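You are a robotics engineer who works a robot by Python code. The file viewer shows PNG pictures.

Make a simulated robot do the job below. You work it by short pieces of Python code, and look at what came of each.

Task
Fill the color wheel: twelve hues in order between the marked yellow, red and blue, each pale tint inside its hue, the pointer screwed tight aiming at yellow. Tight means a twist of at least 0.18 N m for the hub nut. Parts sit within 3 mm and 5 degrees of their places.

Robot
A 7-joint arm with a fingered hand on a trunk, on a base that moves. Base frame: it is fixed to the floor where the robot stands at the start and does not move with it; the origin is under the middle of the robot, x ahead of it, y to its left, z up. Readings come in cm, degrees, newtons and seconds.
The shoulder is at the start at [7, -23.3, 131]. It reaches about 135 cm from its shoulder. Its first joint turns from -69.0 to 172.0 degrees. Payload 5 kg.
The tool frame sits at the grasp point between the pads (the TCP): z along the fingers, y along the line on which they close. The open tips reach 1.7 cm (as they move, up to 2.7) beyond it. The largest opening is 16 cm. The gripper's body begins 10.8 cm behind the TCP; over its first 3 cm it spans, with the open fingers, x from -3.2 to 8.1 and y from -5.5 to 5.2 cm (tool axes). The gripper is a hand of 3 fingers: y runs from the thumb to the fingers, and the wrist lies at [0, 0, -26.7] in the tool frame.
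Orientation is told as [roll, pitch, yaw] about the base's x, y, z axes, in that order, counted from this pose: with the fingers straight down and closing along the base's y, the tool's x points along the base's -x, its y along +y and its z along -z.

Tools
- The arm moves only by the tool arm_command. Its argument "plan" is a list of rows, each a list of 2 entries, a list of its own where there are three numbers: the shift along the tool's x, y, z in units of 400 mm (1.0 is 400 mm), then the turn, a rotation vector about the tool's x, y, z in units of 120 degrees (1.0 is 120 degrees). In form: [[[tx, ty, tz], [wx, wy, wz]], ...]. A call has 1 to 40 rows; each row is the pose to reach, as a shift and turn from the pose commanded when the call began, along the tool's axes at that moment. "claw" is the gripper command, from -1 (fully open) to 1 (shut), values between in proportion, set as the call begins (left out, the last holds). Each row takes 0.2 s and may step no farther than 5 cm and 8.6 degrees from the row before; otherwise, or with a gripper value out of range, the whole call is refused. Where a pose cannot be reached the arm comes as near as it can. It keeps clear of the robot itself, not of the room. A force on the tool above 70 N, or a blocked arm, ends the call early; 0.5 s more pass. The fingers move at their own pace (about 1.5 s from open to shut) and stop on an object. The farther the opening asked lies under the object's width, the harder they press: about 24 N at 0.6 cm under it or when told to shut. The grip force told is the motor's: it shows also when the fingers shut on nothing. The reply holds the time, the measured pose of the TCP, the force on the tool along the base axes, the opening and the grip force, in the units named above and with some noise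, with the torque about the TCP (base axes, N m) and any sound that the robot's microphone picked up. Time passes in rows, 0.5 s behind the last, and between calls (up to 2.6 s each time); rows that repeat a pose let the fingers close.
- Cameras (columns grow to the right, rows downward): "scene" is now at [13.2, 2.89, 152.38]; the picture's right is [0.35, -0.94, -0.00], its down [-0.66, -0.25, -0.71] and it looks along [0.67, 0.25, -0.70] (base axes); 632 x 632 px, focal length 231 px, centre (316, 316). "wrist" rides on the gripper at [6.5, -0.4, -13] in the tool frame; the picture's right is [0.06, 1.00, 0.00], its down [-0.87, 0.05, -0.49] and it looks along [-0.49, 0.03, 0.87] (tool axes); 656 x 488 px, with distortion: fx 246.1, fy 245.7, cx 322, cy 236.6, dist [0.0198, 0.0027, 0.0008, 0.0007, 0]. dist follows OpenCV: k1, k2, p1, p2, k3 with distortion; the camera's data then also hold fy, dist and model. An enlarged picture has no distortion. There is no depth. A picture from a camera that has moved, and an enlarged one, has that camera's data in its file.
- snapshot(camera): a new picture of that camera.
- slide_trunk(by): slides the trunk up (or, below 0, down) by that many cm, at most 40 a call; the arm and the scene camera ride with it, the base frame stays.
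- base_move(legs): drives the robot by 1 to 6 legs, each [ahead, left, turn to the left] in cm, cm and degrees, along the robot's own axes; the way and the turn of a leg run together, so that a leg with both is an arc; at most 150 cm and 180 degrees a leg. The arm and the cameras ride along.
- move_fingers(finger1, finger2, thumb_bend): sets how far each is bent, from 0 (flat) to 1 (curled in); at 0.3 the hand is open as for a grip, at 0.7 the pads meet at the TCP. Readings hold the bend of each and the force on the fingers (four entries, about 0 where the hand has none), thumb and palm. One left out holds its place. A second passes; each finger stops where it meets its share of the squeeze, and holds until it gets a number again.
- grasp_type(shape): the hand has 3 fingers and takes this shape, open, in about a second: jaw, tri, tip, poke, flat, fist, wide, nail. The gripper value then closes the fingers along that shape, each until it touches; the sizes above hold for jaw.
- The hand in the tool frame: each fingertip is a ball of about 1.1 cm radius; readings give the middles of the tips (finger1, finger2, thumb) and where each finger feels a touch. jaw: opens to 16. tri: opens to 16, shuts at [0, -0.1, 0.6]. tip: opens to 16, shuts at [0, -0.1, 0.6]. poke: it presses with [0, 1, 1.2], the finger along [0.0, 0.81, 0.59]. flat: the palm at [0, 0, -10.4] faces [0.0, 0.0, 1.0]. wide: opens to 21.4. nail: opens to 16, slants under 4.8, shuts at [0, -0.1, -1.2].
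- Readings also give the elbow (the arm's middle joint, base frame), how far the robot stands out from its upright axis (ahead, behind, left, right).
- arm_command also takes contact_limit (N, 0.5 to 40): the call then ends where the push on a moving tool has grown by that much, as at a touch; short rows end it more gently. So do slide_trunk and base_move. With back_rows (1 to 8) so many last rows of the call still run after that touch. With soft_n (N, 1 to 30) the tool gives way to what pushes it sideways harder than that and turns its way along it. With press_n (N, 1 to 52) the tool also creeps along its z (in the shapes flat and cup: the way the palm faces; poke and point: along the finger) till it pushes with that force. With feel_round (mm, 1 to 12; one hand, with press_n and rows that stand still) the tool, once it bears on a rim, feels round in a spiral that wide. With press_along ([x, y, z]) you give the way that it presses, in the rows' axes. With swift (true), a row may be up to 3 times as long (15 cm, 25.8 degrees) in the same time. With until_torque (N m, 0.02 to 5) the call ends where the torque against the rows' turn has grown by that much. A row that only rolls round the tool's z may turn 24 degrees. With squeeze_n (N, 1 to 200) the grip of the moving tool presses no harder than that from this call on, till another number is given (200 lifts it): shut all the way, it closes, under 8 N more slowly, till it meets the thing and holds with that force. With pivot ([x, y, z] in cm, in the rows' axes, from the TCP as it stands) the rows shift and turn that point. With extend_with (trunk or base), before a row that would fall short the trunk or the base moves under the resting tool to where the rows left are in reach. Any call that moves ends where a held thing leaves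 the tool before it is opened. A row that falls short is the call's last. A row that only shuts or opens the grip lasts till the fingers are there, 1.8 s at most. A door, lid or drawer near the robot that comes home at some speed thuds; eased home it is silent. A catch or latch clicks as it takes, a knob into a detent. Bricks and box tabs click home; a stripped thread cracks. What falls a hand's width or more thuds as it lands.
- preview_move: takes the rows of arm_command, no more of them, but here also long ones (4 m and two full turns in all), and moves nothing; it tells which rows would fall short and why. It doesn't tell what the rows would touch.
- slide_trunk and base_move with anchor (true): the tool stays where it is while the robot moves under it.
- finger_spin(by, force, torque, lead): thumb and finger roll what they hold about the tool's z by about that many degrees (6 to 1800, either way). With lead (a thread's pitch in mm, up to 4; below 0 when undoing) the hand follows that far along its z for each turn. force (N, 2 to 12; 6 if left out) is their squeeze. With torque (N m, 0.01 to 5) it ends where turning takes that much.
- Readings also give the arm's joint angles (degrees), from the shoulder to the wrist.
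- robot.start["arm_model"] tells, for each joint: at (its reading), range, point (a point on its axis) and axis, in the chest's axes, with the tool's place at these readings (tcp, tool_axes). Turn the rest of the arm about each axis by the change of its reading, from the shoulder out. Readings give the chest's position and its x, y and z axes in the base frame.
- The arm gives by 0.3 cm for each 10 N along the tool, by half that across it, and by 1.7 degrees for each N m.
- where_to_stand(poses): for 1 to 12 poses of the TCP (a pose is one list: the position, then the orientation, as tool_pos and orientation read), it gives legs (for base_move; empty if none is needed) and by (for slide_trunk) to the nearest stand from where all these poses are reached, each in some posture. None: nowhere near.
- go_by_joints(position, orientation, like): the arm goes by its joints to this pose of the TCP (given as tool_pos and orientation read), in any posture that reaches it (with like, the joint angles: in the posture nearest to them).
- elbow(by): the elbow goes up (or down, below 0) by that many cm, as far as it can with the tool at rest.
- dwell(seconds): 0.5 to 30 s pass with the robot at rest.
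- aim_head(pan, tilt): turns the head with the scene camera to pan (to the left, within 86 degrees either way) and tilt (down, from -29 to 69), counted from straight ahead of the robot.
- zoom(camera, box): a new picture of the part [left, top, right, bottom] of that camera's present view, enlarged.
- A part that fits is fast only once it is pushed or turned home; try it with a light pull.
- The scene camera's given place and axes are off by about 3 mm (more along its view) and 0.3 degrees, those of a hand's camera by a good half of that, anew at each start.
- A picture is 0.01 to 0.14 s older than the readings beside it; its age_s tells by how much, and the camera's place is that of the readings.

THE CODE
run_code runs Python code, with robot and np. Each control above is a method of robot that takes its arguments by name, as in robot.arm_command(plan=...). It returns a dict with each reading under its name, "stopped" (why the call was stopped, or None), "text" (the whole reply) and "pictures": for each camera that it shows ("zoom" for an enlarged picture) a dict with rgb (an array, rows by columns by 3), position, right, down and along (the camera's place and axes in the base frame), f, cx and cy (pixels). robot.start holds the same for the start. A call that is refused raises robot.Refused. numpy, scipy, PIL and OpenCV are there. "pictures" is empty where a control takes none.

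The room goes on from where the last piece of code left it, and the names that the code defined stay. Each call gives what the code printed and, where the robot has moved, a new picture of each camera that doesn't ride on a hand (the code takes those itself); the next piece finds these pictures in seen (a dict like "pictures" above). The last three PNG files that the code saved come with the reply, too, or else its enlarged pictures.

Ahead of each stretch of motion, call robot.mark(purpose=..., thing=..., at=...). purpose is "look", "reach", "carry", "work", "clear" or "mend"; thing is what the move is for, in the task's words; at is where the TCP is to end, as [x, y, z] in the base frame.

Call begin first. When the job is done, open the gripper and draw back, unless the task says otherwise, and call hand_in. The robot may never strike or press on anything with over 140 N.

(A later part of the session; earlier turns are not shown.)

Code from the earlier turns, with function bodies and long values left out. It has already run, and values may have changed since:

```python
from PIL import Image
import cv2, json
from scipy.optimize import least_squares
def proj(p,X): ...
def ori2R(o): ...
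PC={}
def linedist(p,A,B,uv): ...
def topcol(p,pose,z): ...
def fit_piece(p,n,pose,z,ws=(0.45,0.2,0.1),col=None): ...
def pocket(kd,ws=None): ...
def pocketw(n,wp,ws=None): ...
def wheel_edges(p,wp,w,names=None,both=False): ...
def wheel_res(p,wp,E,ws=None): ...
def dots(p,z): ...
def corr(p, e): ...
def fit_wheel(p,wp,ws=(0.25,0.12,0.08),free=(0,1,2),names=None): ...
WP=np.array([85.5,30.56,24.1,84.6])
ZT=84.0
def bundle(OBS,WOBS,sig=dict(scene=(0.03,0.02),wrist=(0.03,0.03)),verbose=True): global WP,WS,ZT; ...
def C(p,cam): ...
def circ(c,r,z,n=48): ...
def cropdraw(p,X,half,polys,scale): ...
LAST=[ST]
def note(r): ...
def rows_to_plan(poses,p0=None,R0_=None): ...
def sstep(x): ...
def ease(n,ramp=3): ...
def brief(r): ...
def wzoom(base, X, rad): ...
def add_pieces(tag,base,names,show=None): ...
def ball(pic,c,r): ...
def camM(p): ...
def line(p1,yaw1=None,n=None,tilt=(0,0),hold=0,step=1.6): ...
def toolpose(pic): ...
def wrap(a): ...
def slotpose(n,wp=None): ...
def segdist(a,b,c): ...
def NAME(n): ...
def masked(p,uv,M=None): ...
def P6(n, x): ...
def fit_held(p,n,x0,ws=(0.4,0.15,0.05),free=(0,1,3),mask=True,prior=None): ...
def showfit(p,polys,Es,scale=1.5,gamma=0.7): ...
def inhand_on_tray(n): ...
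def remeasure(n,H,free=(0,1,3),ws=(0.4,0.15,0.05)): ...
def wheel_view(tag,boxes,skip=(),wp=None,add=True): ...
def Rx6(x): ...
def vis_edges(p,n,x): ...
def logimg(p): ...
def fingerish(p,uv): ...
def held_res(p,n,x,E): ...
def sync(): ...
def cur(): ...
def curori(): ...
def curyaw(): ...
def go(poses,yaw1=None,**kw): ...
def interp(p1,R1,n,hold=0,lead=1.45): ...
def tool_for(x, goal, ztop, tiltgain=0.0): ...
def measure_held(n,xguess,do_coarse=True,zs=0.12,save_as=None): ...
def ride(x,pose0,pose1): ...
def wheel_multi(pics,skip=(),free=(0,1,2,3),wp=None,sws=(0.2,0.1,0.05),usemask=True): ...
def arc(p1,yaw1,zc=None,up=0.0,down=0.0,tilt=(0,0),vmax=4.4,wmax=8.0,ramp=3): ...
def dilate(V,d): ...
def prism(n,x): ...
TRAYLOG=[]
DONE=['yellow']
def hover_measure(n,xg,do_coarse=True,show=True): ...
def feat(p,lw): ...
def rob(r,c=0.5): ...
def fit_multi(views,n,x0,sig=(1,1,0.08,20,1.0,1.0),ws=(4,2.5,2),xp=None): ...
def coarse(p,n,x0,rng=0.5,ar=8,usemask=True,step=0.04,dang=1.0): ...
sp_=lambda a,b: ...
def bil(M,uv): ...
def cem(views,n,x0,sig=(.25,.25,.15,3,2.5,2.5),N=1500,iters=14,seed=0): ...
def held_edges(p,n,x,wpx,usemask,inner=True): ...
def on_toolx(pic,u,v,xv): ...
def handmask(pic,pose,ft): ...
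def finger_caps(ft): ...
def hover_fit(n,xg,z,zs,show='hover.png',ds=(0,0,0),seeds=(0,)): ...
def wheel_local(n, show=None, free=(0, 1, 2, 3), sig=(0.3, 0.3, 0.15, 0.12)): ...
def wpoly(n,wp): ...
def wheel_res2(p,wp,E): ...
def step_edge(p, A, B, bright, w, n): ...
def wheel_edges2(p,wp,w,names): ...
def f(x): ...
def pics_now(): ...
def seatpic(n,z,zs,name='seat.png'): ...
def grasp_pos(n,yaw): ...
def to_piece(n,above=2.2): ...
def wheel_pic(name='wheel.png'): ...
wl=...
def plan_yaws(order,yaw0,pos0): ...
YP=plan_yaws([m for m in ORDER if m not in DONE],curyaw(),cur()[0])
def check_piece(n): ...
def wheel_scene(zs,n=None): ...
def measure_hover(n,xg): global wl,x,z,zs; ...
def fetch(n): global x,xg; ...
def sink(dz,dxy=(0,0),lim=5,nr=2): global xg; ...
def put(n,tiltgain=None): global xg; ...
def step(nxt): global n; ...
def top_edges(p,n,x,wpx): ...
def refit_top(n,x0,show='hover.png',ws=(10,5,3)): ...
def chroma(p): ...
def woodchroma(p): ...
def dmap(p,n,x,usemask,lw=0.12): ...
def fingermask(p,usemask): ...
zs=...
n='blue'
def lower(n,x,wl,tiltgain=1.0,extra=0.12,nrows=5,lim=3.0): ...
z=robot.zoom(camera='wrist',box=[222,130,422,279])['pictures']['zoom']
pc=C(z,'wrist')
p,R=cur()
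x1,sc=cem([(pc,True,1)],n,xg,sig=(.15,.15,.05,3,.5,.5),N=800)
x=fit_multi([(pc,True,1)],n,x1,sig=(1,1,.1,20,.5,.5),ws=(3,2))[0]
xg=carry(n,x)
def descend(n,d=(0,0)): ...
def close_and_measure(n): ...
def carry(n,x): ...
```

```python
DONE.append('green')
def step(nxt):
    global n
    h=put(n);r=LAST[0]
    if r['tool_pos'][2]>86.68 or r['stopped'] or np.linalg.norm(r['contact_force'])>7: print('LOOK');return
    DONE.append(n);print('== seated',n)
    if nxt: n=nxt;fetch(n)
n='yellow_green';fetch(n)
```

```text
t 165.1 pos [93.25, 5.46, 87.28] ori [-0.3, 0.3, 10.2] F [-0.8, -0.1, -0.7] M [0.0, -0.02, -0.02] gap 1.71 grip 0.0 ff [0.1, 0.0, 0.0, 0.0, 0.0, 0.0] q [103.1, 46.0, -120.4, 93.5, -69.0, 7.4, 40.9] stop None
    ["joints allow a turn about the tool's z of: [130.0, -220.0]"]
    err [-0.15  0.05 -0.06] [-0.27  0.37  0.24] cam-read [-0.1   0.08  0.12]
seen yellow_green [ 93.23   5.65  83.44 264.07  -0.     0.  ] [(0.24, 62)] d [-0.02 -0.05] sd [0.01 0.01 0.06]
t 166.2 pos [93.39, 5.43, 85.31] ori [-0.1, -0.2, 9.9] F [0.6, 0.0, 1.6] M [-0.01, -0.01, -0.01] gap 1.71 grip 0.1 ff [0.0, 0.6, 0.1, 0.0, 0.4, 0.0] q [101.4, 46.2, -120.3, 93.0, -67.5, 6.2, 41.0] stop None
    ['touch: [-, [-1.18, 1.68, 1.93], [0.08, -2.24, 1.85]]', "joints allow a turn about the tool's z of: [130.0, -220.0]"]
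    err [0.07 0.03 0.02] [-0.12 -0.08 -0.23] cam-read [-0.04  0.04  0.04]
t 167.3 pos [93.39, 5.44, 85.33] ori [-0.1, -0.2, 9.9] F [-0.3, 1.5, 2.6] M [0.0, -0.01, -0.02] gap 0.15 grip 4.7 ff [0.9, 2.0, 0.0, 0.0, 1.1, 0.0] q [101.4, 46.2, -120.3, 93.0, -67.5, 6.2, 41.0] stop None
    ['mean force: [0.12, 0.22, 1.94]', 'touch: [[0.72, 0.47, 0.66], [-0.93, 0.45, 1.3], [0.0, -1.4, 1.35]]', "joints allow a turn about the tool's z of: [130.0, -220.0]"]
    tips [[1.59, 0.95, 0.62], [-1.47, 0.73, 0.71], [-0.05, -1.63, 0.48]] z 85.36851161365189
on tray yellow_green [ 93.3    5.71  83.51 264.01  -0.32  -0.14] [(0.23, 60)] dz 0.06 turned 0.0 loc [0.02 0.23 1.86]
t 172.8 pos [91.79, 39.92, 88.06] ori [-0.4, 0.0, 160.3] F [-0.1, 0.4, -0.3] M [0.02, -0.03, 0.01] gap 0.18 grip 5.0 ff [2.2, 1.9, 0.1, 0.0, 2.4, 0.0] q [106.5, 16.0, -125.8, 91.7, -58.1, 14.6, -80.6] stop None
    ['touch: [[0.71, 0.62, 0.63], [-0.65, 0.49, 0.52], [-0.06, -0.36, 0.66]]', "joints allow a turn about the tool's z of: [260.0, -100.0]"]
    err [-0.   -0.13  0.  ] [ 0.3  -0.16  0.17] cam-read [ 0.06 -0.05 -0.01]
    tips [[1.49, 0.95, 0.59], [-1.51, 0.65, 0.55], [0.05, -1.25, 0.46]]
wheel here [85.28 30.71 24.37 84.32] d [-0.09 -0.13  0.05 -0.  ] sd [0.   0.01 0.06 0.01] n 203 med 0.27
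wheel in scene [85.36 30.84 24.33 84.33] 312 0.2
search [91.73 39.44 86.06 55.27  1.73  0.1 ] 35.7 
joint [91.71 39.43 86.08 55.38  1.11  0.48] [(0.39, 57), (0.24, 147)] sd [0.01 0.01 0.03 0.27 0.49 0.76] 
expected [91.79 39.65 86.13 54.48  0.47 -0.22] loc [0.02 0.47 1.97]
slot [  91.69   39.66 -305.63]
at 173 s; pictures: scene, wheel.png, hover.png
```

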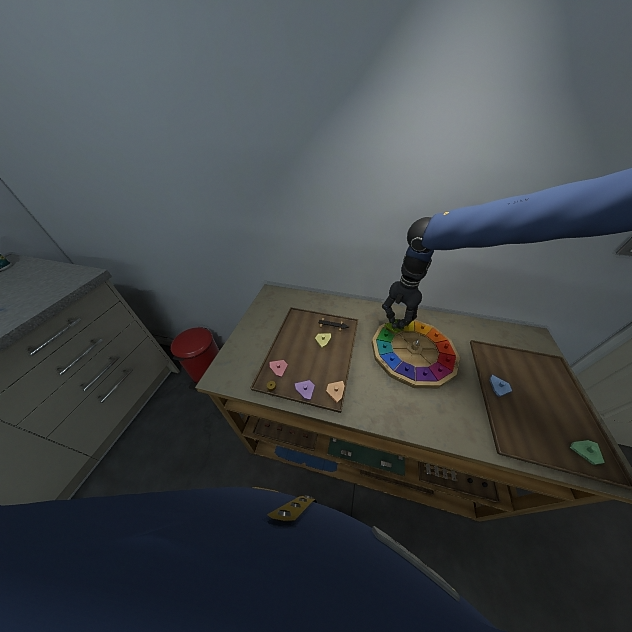

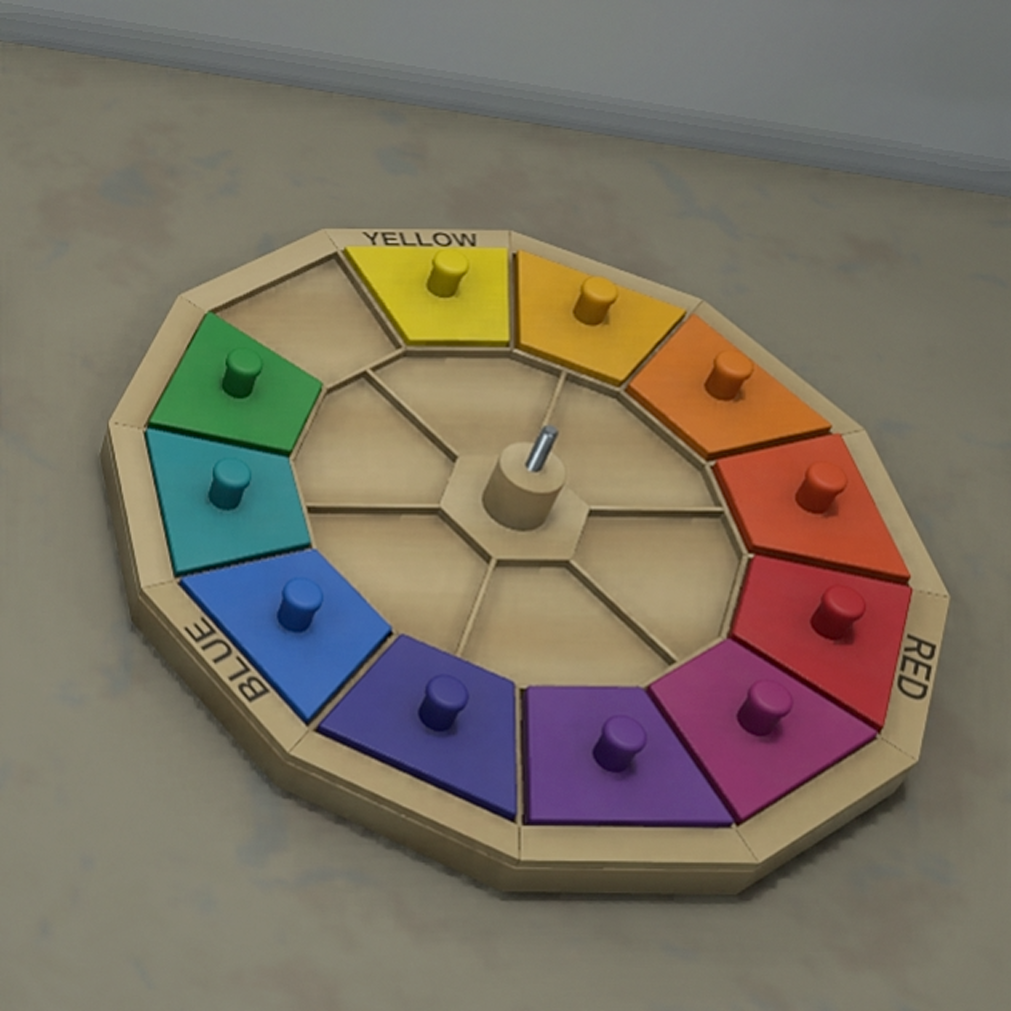

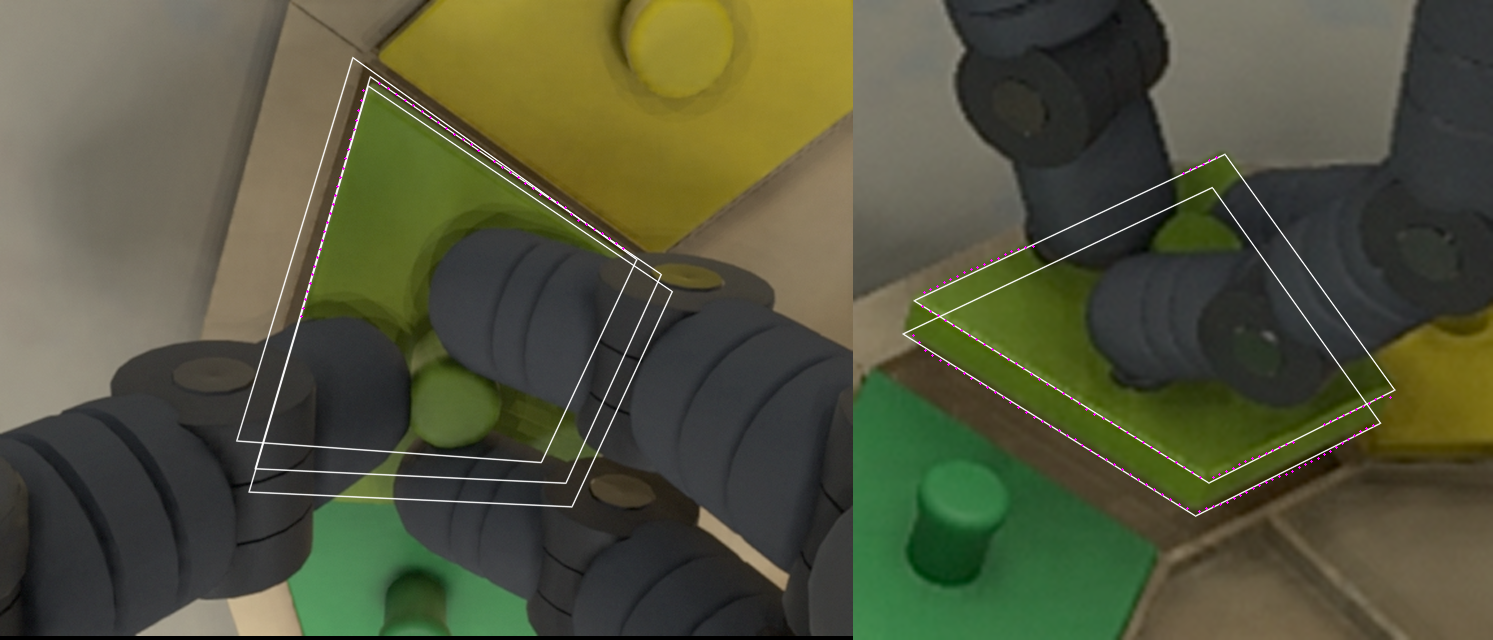

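```python
step('pale_yellow')
```

```text
t 174.3 pos [91.78, 40.15, 86.62] ori [-0.6, -0.1, 159.4] F [0.6, -0.9, 2.0] M [-0.07, -0.08, -0.01] gap 0.17 grip 3.5 ff [5.5, 2.0, 0.0, 0.0, 2.5, 0.0] q [105.3, 15.6, -125.9, 91.0, -57.7, 13.9, -79.9] stop None
    ['touch: [[1.14, 0.69, 1.11], [-0.64, 0.44, 0.56], [-0.01, -0.32, 0.54]]', "joints allow a turn about the tool's z of: [260.0, -100.0]"]
    err [0.06 0.16 0.  ] [0.19 0.06 0.15] cam-read [ 0.12  0.08 -0.05]
expected [91.74 39.82 84.59 54.52  1.31  0.52] slot [  91.69   39.66 -305.63] top above seat -0.04 touch [[1.14, 0.69, 1.11], [-0.64, 0.44, 0.56], [-0.01, -0.32, 0.54]]
== seated yellow_green
t 179.2 pos [75.97, 62.93, 87.49] ori [-0.1, 0.3, 54.5] F [0.2, 0.0, 0.5] M [0.04, 0.01, 0.01] gap 1.72 grip 0.0 ff [0.0, 0.0, 0.0, 0.1, 0.0, 0.0] q [99.4, -0.6, -111.6, 93.6, -68.1, 7.9, 43.9] stop None
    ["joints allow a turn about the tool's z of: [130.0, -230.0]"]
    err [-0.18 -0.13  0.06] [-0.28  0.1  -0.32] cam-read [-0.16 -0.06  0.03]
seen pale_yellow [ 75.72  63.14  83.46 266.63  -0.    -0.01] [(0.56, 61)] d [-0.1   0.02] sd [0.01 0.01 0.06]
t 180.2 pos [76.15, 63.15, 85.22] ori [-0.1, 0.2, 55.0] F [-0.2, -0.3, 4.0] M [0.01, -0.02, -0.01] gap 1.75 grip 0.1 ff [0.1, 1.6, 0.0, 0.1, 1.7, 0.0] q [97.8, -1.1, -112.5, 92.3, -67.3, 6.8, 42.7] stop None
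    ['touch: [-, [-1.79, 1.77, 1.88], [-0.29, -2.37, 1.91]]', "joints allow a turn about the tool's z of: [130.0, -230.0]"]
    err [0.15 0.11 0.17] [-0.27  0.13  0.18] cam-read [-0.08 -0.03  0.21]
t 181.3 pos [76.16, 63.15, 85.17] ori [-0.1, 0.2, 55.0] F [0.1, -0.9, 3.5] M [-0.02, -0.02, 0.0] gap 0.37 grip 5.1 ff [1.9, 0.4, 0.0, 0.0, 4.2, 0.0] q [97.8, -1.1, -112.6, 92.3, -67.3, 6.7, 42.7] stop None
    ['mean force: [0.23, -0.53, 3.45]', 'touch: [[0.83, 0.92, 0.87], [-0.55, 0.63, 0.53], [-0.21, -0.96, 1.31]]', "joints allow a turn about the tool's z of: [130.0, -230.0]"]
    tips [[1.54, 1.32, 0.54], [-1.57, 0.9, 0.6], [0.06, -1.26, 0.42]] z 85.38082294639844
on tray pale_yellow [ 75.61  63.37  83.46 265.01  -0.49  -0.3 ] [(0.53, 63)] dz 0.02 turned -1.4 loc [0.05 0.52 1.92]
t 186.1 pos [90.36, 33.62, 87.78] ori [-0.1, 0.1, 174.2] F [-0.1, 0.3, -1.2] M [0.0, -0.02, 0.01] gap 0.3 grip 4.8 ff [3.1, 1.0, 0.0, 0.1, 2.6, 0.1] q [106.6, 22.1, -125.9, 96.4, -59.1, 11.7, -96.7] stop None
    ['touch: [[0.79, 0.82, 0.59], [-0.61, 0.82, 0.48], [0.07, -0.1, 0.53]]', "joints allow a turn about the tool's z of: [270.0, -80.0]"]
    err [-0.   -0.02 -0.34] [ 0.15 -0.12 -0.35] cam-read [ 0.02 -0.01 -0.05]
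    tips [[1.49, 1.21, 0.64], [-1.48, 0.77, 0.49], [0.06, -1.06, 0.43]]
wheel here [85.23 30.72 24.37 84.38] d [-0.13 -0.12  0.06  0.05] sd [0.   0.   0.06 0.01] n 207 med 0.16
wheel in scene [85.36 30.84 24.36 84.33] 275 0.18
search [90.33 33.02 85.78 26.26  1.03  1.89] 35.2 
joint [90.34 33.   85.78 26.19  0.17  1.04] [(0.27, 60), (0.32, 111)] sd [0.01 0.01 0.03 0.27 0.61 0.83] 
expected [90.38 33.09 85.79 23.96  0.56 -0.14] loc [0.02 0.62 1.95]
slot [90.25 32.99 24.37]
at 186 s; pictures: scene, seat.png, wheel.png, hover.png
```

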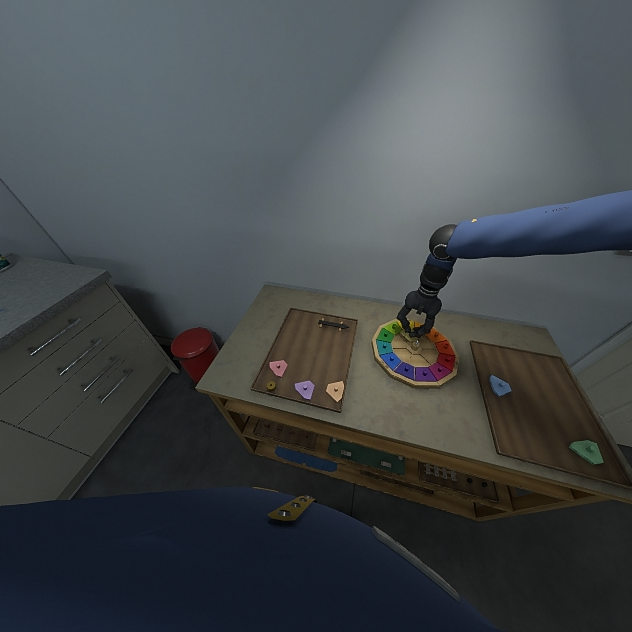

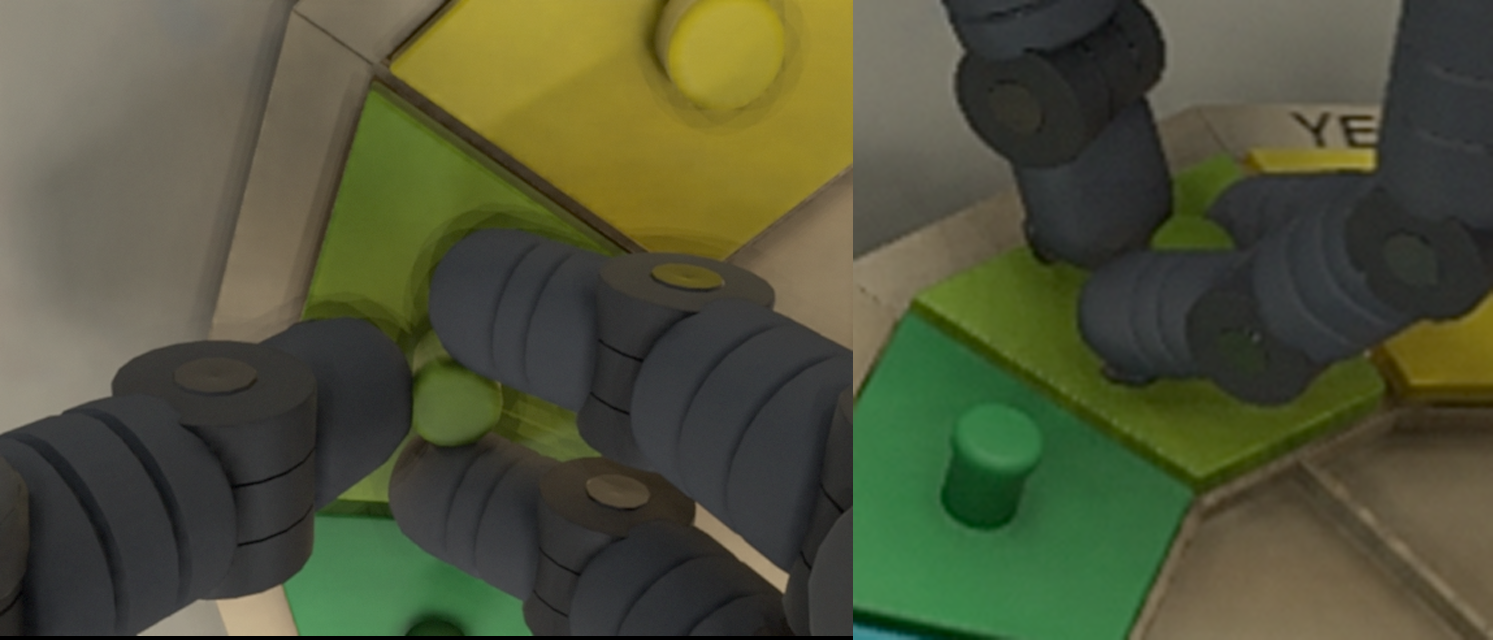

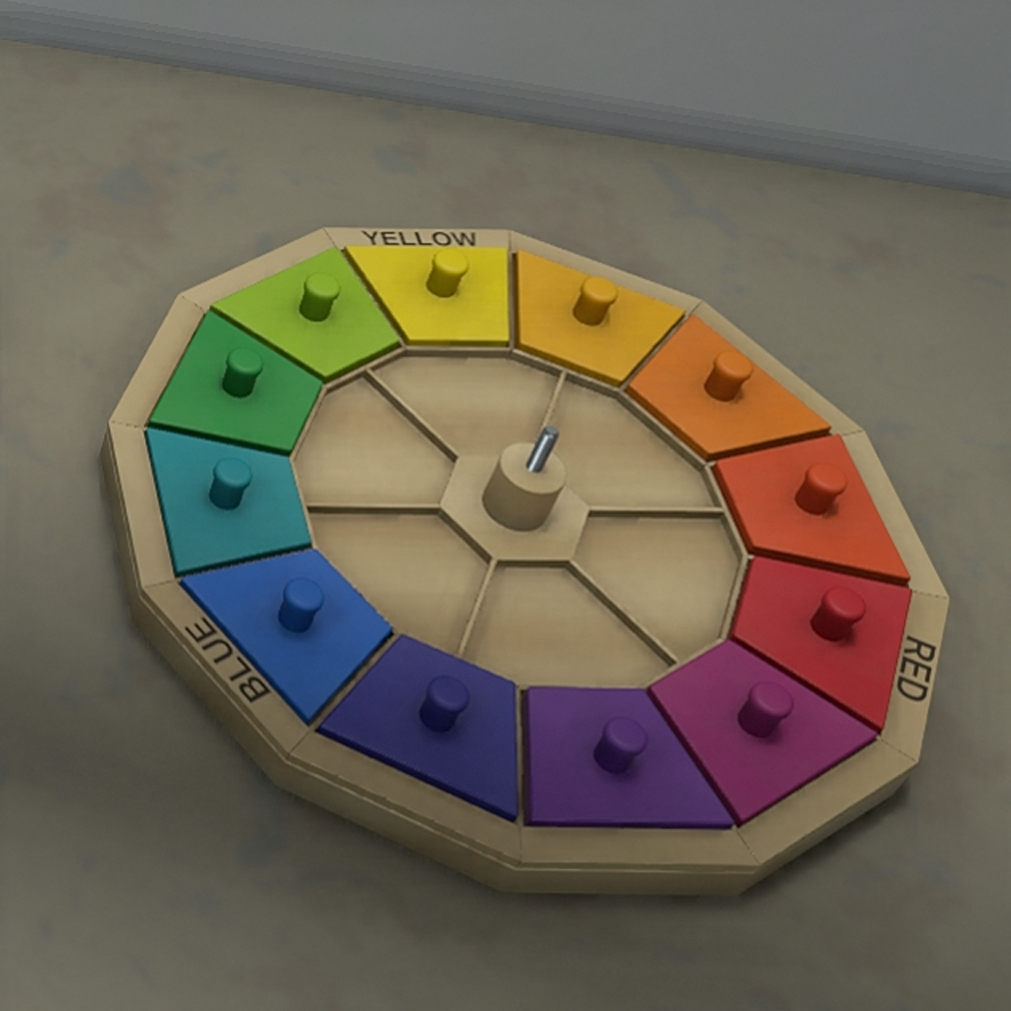

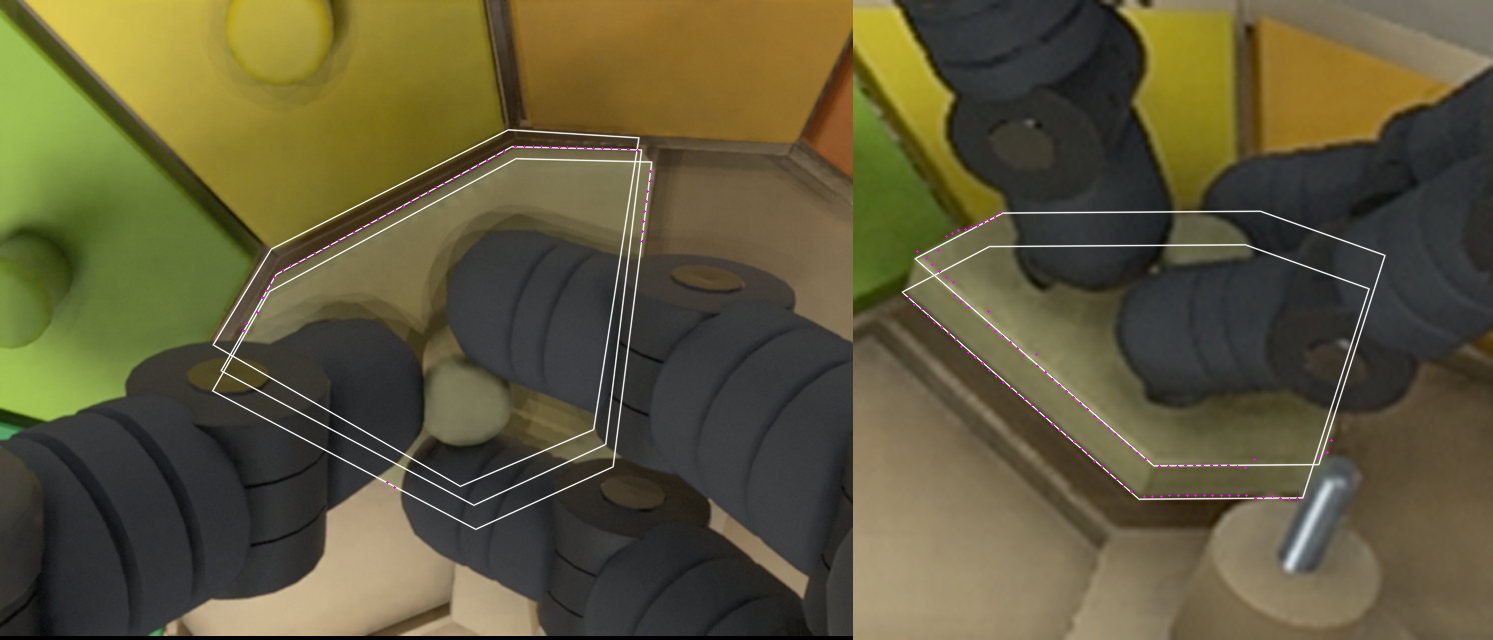

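```python
step('peach')
```

```text
t 187.5 pos [90.31, 33.54, 86.47] ori [-0.3, 0.0, 172.8] F [1.2, -0.3, 1.2] M [0.0, 0.0, 0.0] gap 0.3 grip 5.0 ff [3.5, 1.4, 0.0, 0.0, 3.3, 0.1] q [105.6, 22.2, -125.9, 96.1, -58.8, 11.0, -95.7] stop None
    ['touch: [[0.87, 0.98, 0.68], [-0.7, 0.73, 0.52], [0.13, -0.35, 0.79]]', "joints allow a turn about the tool's z of: [270.0, -80.0]"]
    err [ 0.07 -0.03  0.09] [0.01 0.04 0.5 ] cam-read [0.09 0.03 0.2 ]
expected [90.33 32.96 84.72 24.87  0.21  1.07] slot [90.25 32.99 24.37] top above seat 0.05 touch [[0.87, 0.98, 0.68], [-0.7, 0.73, 0.52], [0.13, -0.35, 0.79]]
== seated pale_yellow
t 192.8 pos [58.34, 50.81, 87.44] ori [0.3, -0.1, 64.8] F [0.3, -0.1, 0.2] M [-0.04, -0.01, 0.0] gap 1.58 grip 0.1 ff [0.1, 0.0, 0.1, 0.0, 0.0, 0.1] q [100.3, 7.5, -111.6, 124.2, -67.5, -2.7, 54.0] stop None
    ["joints allow a turn about the tool's z of: [120.0, -230.0]"]
    err [-0.21  0.05 -0.08] [ 0.07  0.27 -0.07] cam-read [-0.04 -0.06 -0.06]
seen peach [ 58.14  50.68  83.43 278.06   0.     0.  ] [(0.24, 55)] d [-0.16 -0.1 ] sd [0.01 0.01 0.06]
t 194.0 pos [58.5, 50.68, 85.25] ori [0.0, -0.3, 64.8] F [1.1, -0.1, 2.3] M [-0.02, -0.03, 0.04] gap 1.57 grip 0.0 ff [1.0, 0.7, 0.0, 0.1, 1.1, 0.0] q [98.7, 7.3, -112.9, 123.3, -67.2, -4.8, 53.2] stop None
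    ['touch: [[1.78, 1.64, 1.92], [-1.21, 1.65, 1.88], [0.27, -2.28, 1.91]]', "joints allow a turn about the tool's z of: [120.0, -230.0]"]
    err [0.13 0.1  0.24] [ 0.06 -0.16 -0.06] cam-read [0.01 0.03 0.18]
t 195.1 pos [58.45, 50.6, 85.29] ori [-0.1, -0.3, 64.8] F [0.1, -1.4, 2.4] M [-0.06, -0.06, 0.02] gap 0.2 grip 4.9 ff [2.9, 0.9, 0.0, 0.0, 5.4, 0.0] q [98.7, 7.2, -113.0, 123.3, -67.2, -4.9, 53.2] stop None
    ['mean force: [0.59, -0.39, 3.55]', 'touch: [[0.94, 0.66, 0.68], [-0.64, 0.65, 0.61], [0.22, -0.9, 1.17]]', "joints allow a turn about the tool's z of: [120.0, -230.0]"]
    tips [[1.43, 1.07, 0.61], [-1.55, 0.79, 0.51], [-0.03, -1.33, 0.6]] z 85.39116031238514
on tray peach [ 58.16  50.84  83.48 275.95   0.07  -0.12] [(0.47, 51)] dz 0.03 turned -2.4 loc [0.07 0.43 1.91]
t 198.7 pos [90.02, 27.83, 87.74] ori [-0.2, -0.2, 113.2] F [-0.1, -0.8, 0.0] M [0.01, 0.05, 0.01] gap 0.04 grip 4.4 ff [3.5, 2.7, 0.1, 0.0, 3.1, 0.0] q [106.0, 28.3, -124.5, 98.7, -61.5, 9.6, -39.9] stop None
    ['touch: [[0.71, 0.81, 0.62], [-0.69, 0.58, 0.53], [0.17, -0.17, 0.67]]', "joints allow a turn about the tool's z of: [220.0, -140.0]"]
    err [-0.01 -0.13 -0.16] [ 0.19  0.04 -0.01] cam-read [ 0.18 -0.1   0.17]
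    tips [[1.45, 0.94, 0.63], [-1.51, 0.74, 0.5], [0.0, -1.18, 0.34]]
wheel here [85.41 30.76 24.4  84.35] d [ 0.04 -0.08  0.09  0.03] sd [0.   0.   0.07 0.01] n 194 med 0.28
wheel in scene [85.37 30.84 24.33 84.33] 253 0.16
search [ 89.64  27.72  85.93 -32.2    7.02   0.41] 20.9 
joint [ 89.64  27.72  85.93 -31.9    6.98   0.16] [(0.71, 40), (0.31, 117)] sd [0.01 0.01 0.02 0.18 0.43 0.44] 
expected [ 89.83  27.5   85.96 -35.7    0.14   0.17] loc [-0.2   0.51  1.98]
slot [ 89.89  27.56 -35.6 ]
at 199 s; pictures: scene, seat.png, wheel.png, hover.png
```

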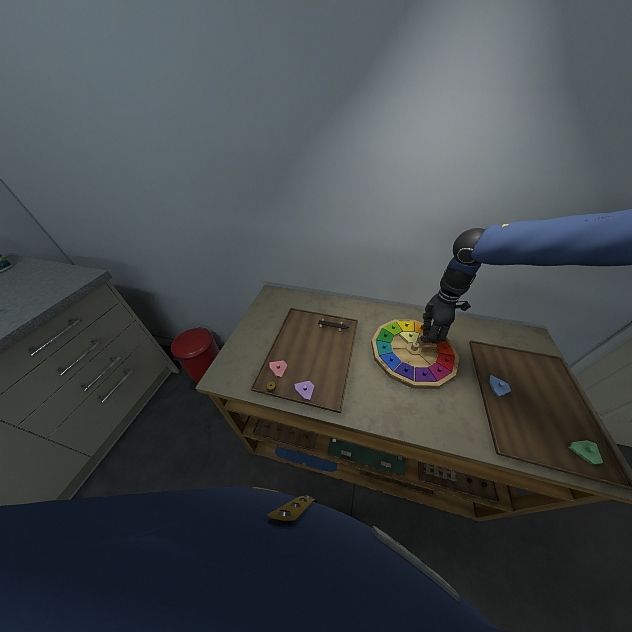

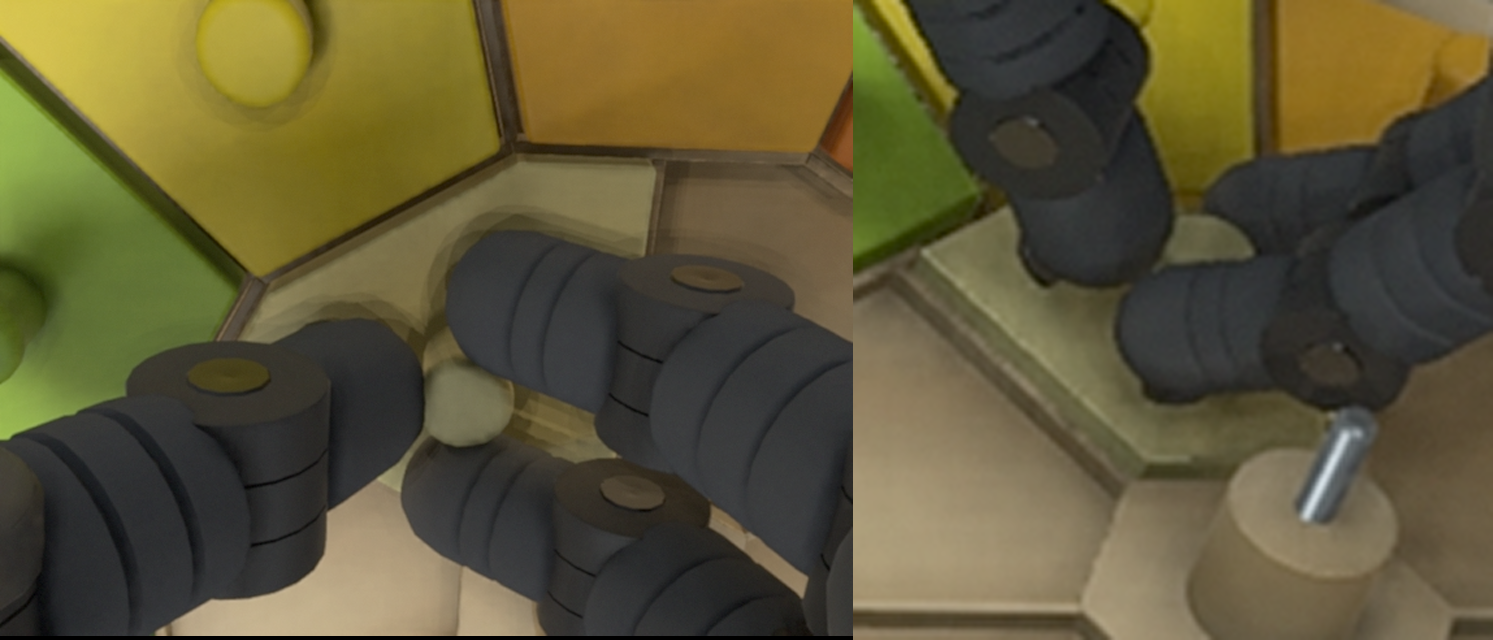

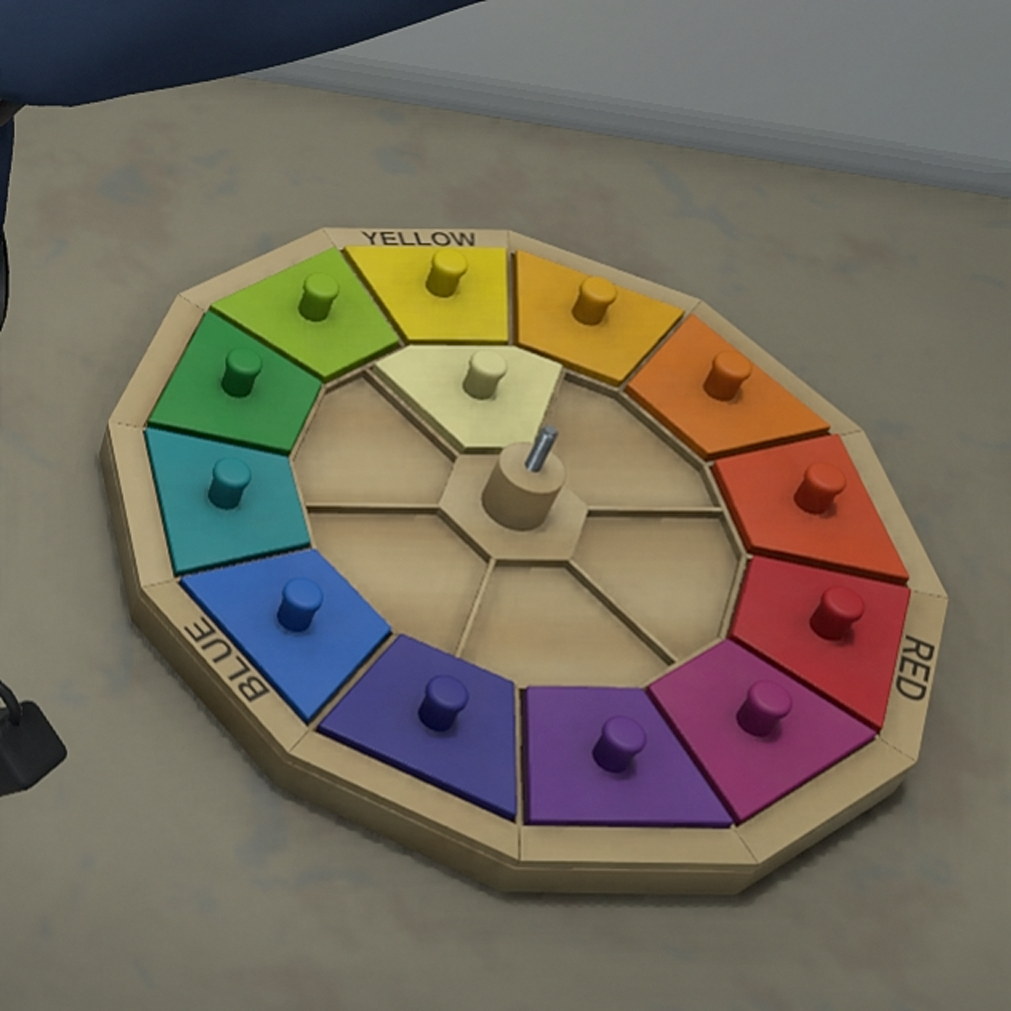

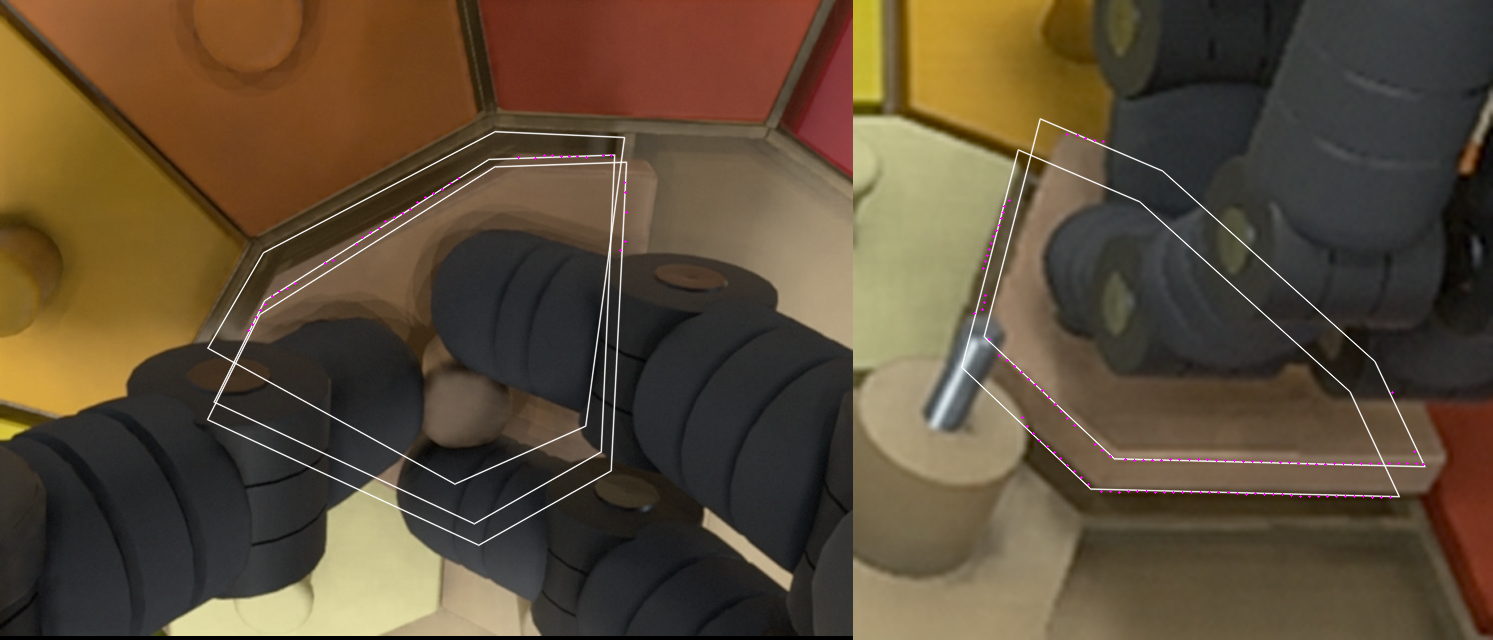

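```python
w2=wheel_scene(zs,n);pc=C(z,'wrist');psc=C(zs,'scene');psc['position']=psc['position']+np.r_[wl[:2]-w2[:2],wl[3]-w2[3]]
def enh(rgb,g=0.6,sat=2.0):
    f=(rgb/255.)**g;m=f.mean(2,keepdims=True);return np.clip(255*((m+(f-m)*sat)-0.25)*1.6,0,255).astype(np.uint8)
Image.fromarray(cv2.resize(enh(pc['rgb'])[80:400,170:530],None,fx=3.5,fy=3.5,interpolation=cv2.INTER_CUBIC)).save('a.png')
u,v=proj(psc,np.array([89.8,27.5,85.9]))[0];u0=int(u-75);v0=int(v-70);print(u0,v0)
Image.fromarray(cv2.resize(enh(psc['rgb'])[v0:v0+140,u0:u0+150],None,fx=7,fy=7,interpolation=cv2.INTER_CUBIC)).save('b.png')
```

```text
wheel in scene [85.37 30.84 24.33 84.33] 253 0.16
319 197
at 199 s; pictures: a.png, b.png
```

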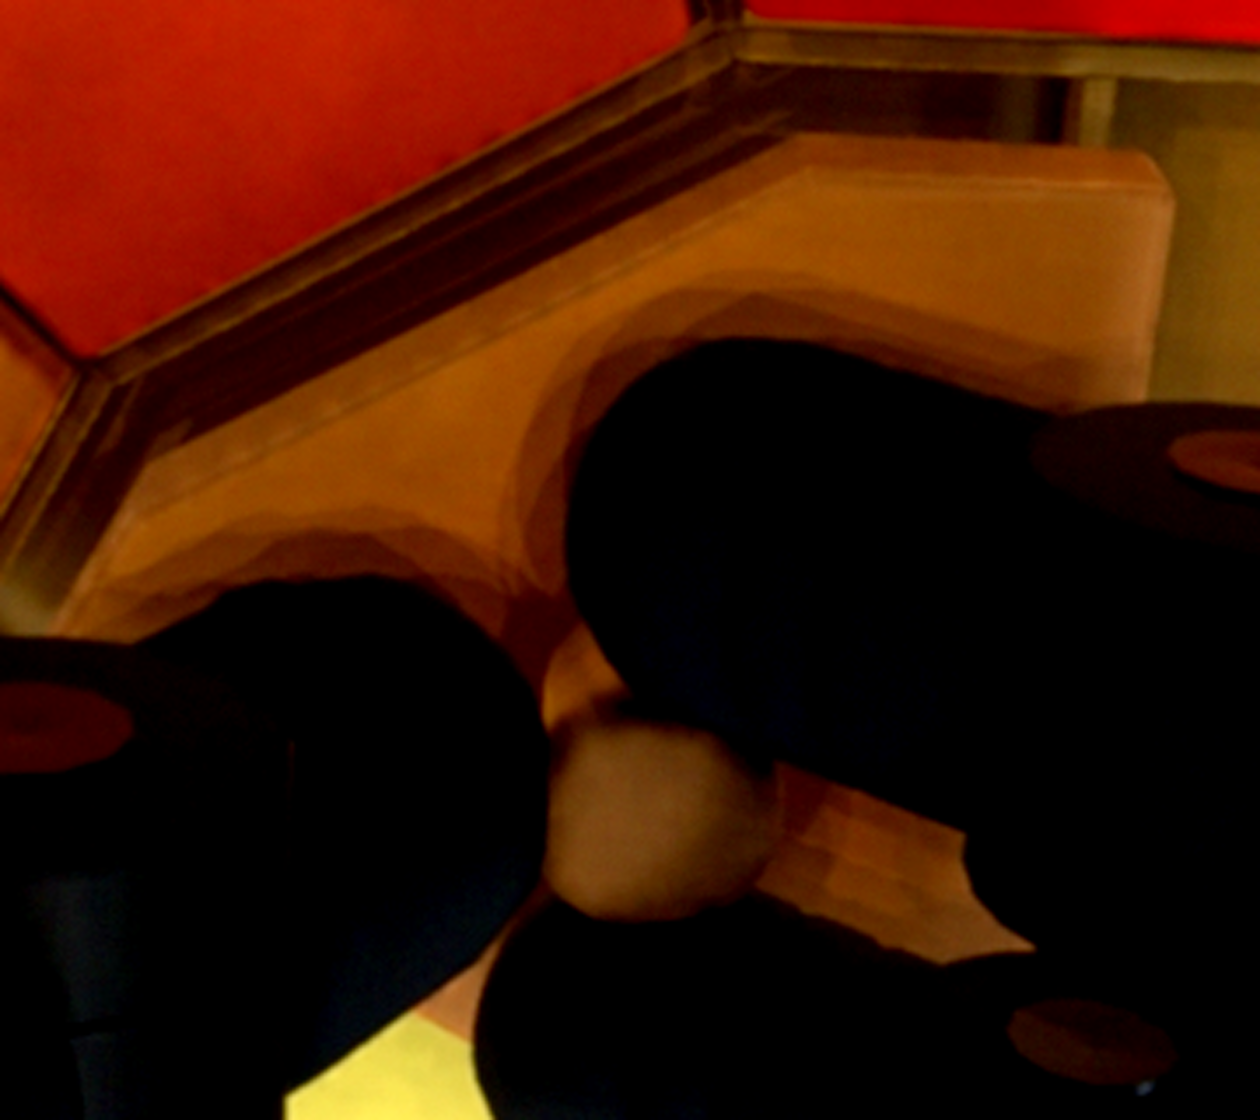

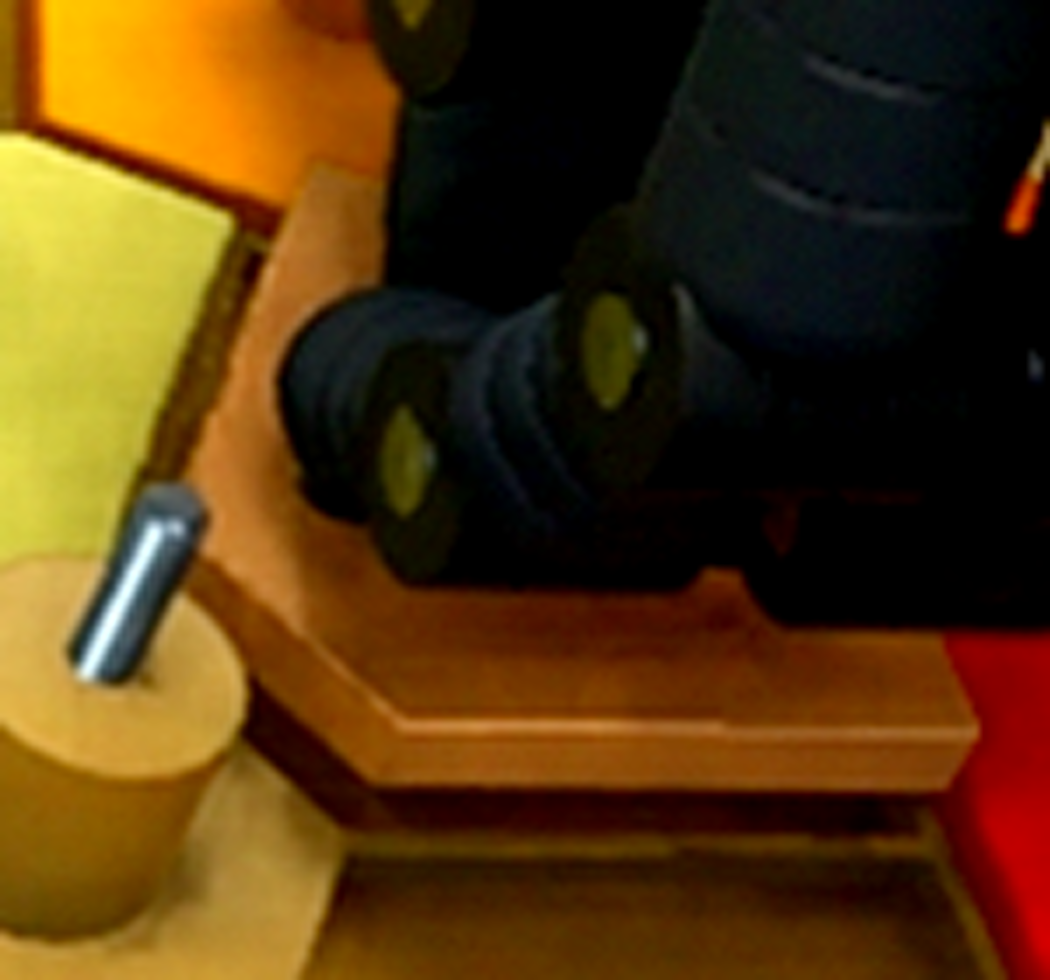

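```python
wq=lambda a,b:np.array([170+a/3.5,80+b/3.5]);sq=lambda a,b:np.array([u0+a/7,v0+b/7])
def f(y):
    T,Bt=prism(n,y);r=[]
    for X,q in [(T[2],sq(316,159)),(T[4],sq(398,724)),(Bt[4],sq(372,787)),(T[5],sq(984,733)),(Bt[5],sq(950,794))]: r+=list(proj(psc,X)[0]-q)
    for A,B_,q in [(Bt[0],Bt[1],(200,437)),(Bt[0],Bt[1],(750,157)),(Bt[5],Bt[0],(830,135)),(Bt[5],Bt[0],(1120,151)),(T[4],T[5],(1174,215)),(T[4],T[5],(1151,395)),(T[1],T[2],(55,632)),(T[2],T[3],(445,1030))]: r+=list(linedist(pc,A,B_,wq(*q)[None]))
    return np.array(r)
s=least_squares(f,xg);x=s.x;print(x,s.fun,np.sqrt(np.diag(np.linalg.inv(s.jac.T@s.jac)))*0.5)
p,R=cur();print(R.T@(x[:3]-p),slotpose(n,wl))
a=showfit(pc,list(prism(n,x))+[pocketw(n,wl)],[],1.3);b=cropdraw(psc,x[:3],80,list(prism(n,x)),4)
im=np.zeros((640,a.shape[1]+640,3),np.uint8);im[:a.shape[0],:a.shape[1]]=a;im[:b.shape[0],a.shape[1]:a.shape[1]+b.shape[1]]=b
Image.fromarray(im).save('hover.png')
```

```text
[ 89.6   27.52  86.06 -36.2   -0.15   0.62] [-0.18 -0.2   0.21  0.   -0.31 -0.72  0.29  0.37  0.34 -0.07 -0.51  0.61 -0.08 -0.17 -0.57  1.18  0.69  0.12] [0.01 0.01 0.01 0.11 0.34 0.48]
[-0.04  0.63  1.85] [ 89.89  27.56 -35.6 ]
at 199 s; pictures: hover.png
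```

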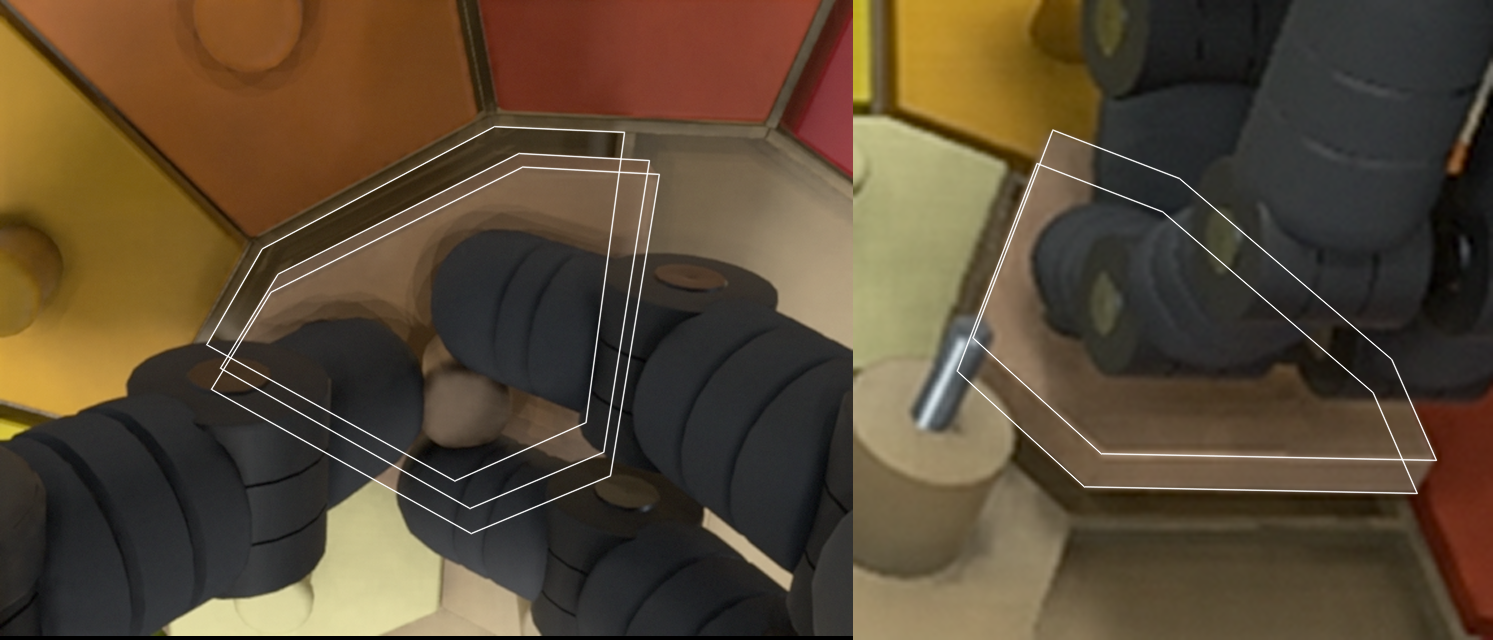

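```python
step('pink')
```

```text
t 200.0 pos [90.41, 27.8, 86.58] ori [-0.2, -0.1, 113.7] F [-1.7, -0.7, 6.6] M [-0.02, 0.01, -0.04] gap 0.04 grip 4.8 ff [7.7, 3.8, 0.0, 0.0, 5.2, 0.0] q [104.8, 28.0, -124.8, 97.6, -60.8, 9.2, -41.0] stop None
    ['touch: [[1.19, 0.81, 1.14], [-0.74, 0.66, 0.5], [0.23, -0.65, 1.1]]', "joints allow a turn about the tool's z of: [220.0, -140.0]"]
    err [-0.07  0.03  0.25] [ 0.08 -0.1  -0.21] cam-read [ 0.01 -0.    0.13]
expected [ 89.82  27.59  84.86 -35.81  -0.08   0.52] slot [ 89.89  27.56 -35.6 ] top above seat 0.21 touch [[1.19, 0.81, 1.14], [-0.74, 0.66, 0.5], [0.23, -0.65, 1.1]]
== seated peach
t 206.9 pos [57.64, 71.7, 86.85] ori [-0.1, 0.3, 10.0] F [0.0, 0.0, 1.1] M [0.02, -0.01, -0.02] gap 1.89 grip 0.2 ff [0.1, 0.0, 0.0, 0.0, 0.0, 0.0] q [97.5, -12.1, -107.5, 101.7, -70.0, 3.3, 107.9] stop None
    ["joints allow a turn about the tool's z of: [60.0, -200.0]"]
    err [-0.17  0.01 -0.37] [-0.19  0.24  0.01] cam-read [-0.03  0.09  0.24]
seen pink [ 57.6   71.94  83.45 155.52  -0.     0.  ] [(0.21, 56)] d [-0.14 -0.06] sd [0.01 0.01 0.06]
t 208.2 pos [57.67, 71.71, 85.35] ori [0.2, -0.2, 10.0] F [1.0, -1.6, -0.6] M [0.0, 0.03, 0.02] gap 1.89 grip 0.0 ff [0.0, 0.0, 0.0, 0.0, 0.0, 0.0] q [96.7, -12.3, -109.1, 101.6, -68.8, 1.9, 107.9] stop None
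    ["joints allow a turn about the tool's z of: [60.0, -290.0]"]
    err [-0.1  -0.12 -0.05] [ 0.07 -0.18  0.1 ] cam-read [-0.11 -0.09  0.01]
t 208.8 pos [57.68, 71.49, 85.15] ori [0.3, -0.3, 10.0] F [1.0, -0.7, 2.7] M [-0.04, 0.02, -0.03] gap 1.93 grip 5.3 ff [0.9, 1.1, 0.1, 0.1, 1.4, 0.1] q [96.6, -12.3, -109.1, 101.7, -68.7, 1.7, 107.8] stop None
    ['touch: [[1.53, 1.66, 1.82], [-1.23, 1.68, 1.74], [-0.75, -2.31, 1.8]]', "joints allow a turn about the tool's z of: [60.0, -290.0]"]
    err [ 0.18  0.03 -0.  ] [ 0.09 -0.06  0.05] cam-read [0.06 0.15 0.09]
t 209.5 pos [57.7, 71.46, 85.1] ori [0.2, -0.3, 10.0] F [0.7, -0.4, 1.5] M [-0.02, 0.0, -0.02] gap 1.74 grip 4.8 ff [0.6, 1.0, 0.0, 0.0, 1.2, 0.1] q [96.6, -12.3, -109.2, 101.6, -68.7, 1.8, 107.9] stop None
    ['mean force: [0.23, -0.33, 1.85]', 'touch: [[1.91, 1.36, 1.69], [-1.16, 1.44, 1.71], [-0.68, -2.1, 1.73]]', "joints allow a turn about the tool's z of: [60.0, -290.0]"]
    tips [[1.42, 1.75, 0.53], [-1.56, 1.56, 0.53], [-0.02, -1.91, 0.43]] z 85.18732781344762
on tray pink [ 57.67  72.16  83.56 156.57   0.    -0.63] [(0.11, 53)] dz 0.12 turned 1.1 loc [-0.01  0.55  1.62]
GRIP DOUBTFUL
at 210 s; pictures: scene, seat.png, wheel.png, grip.png
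```

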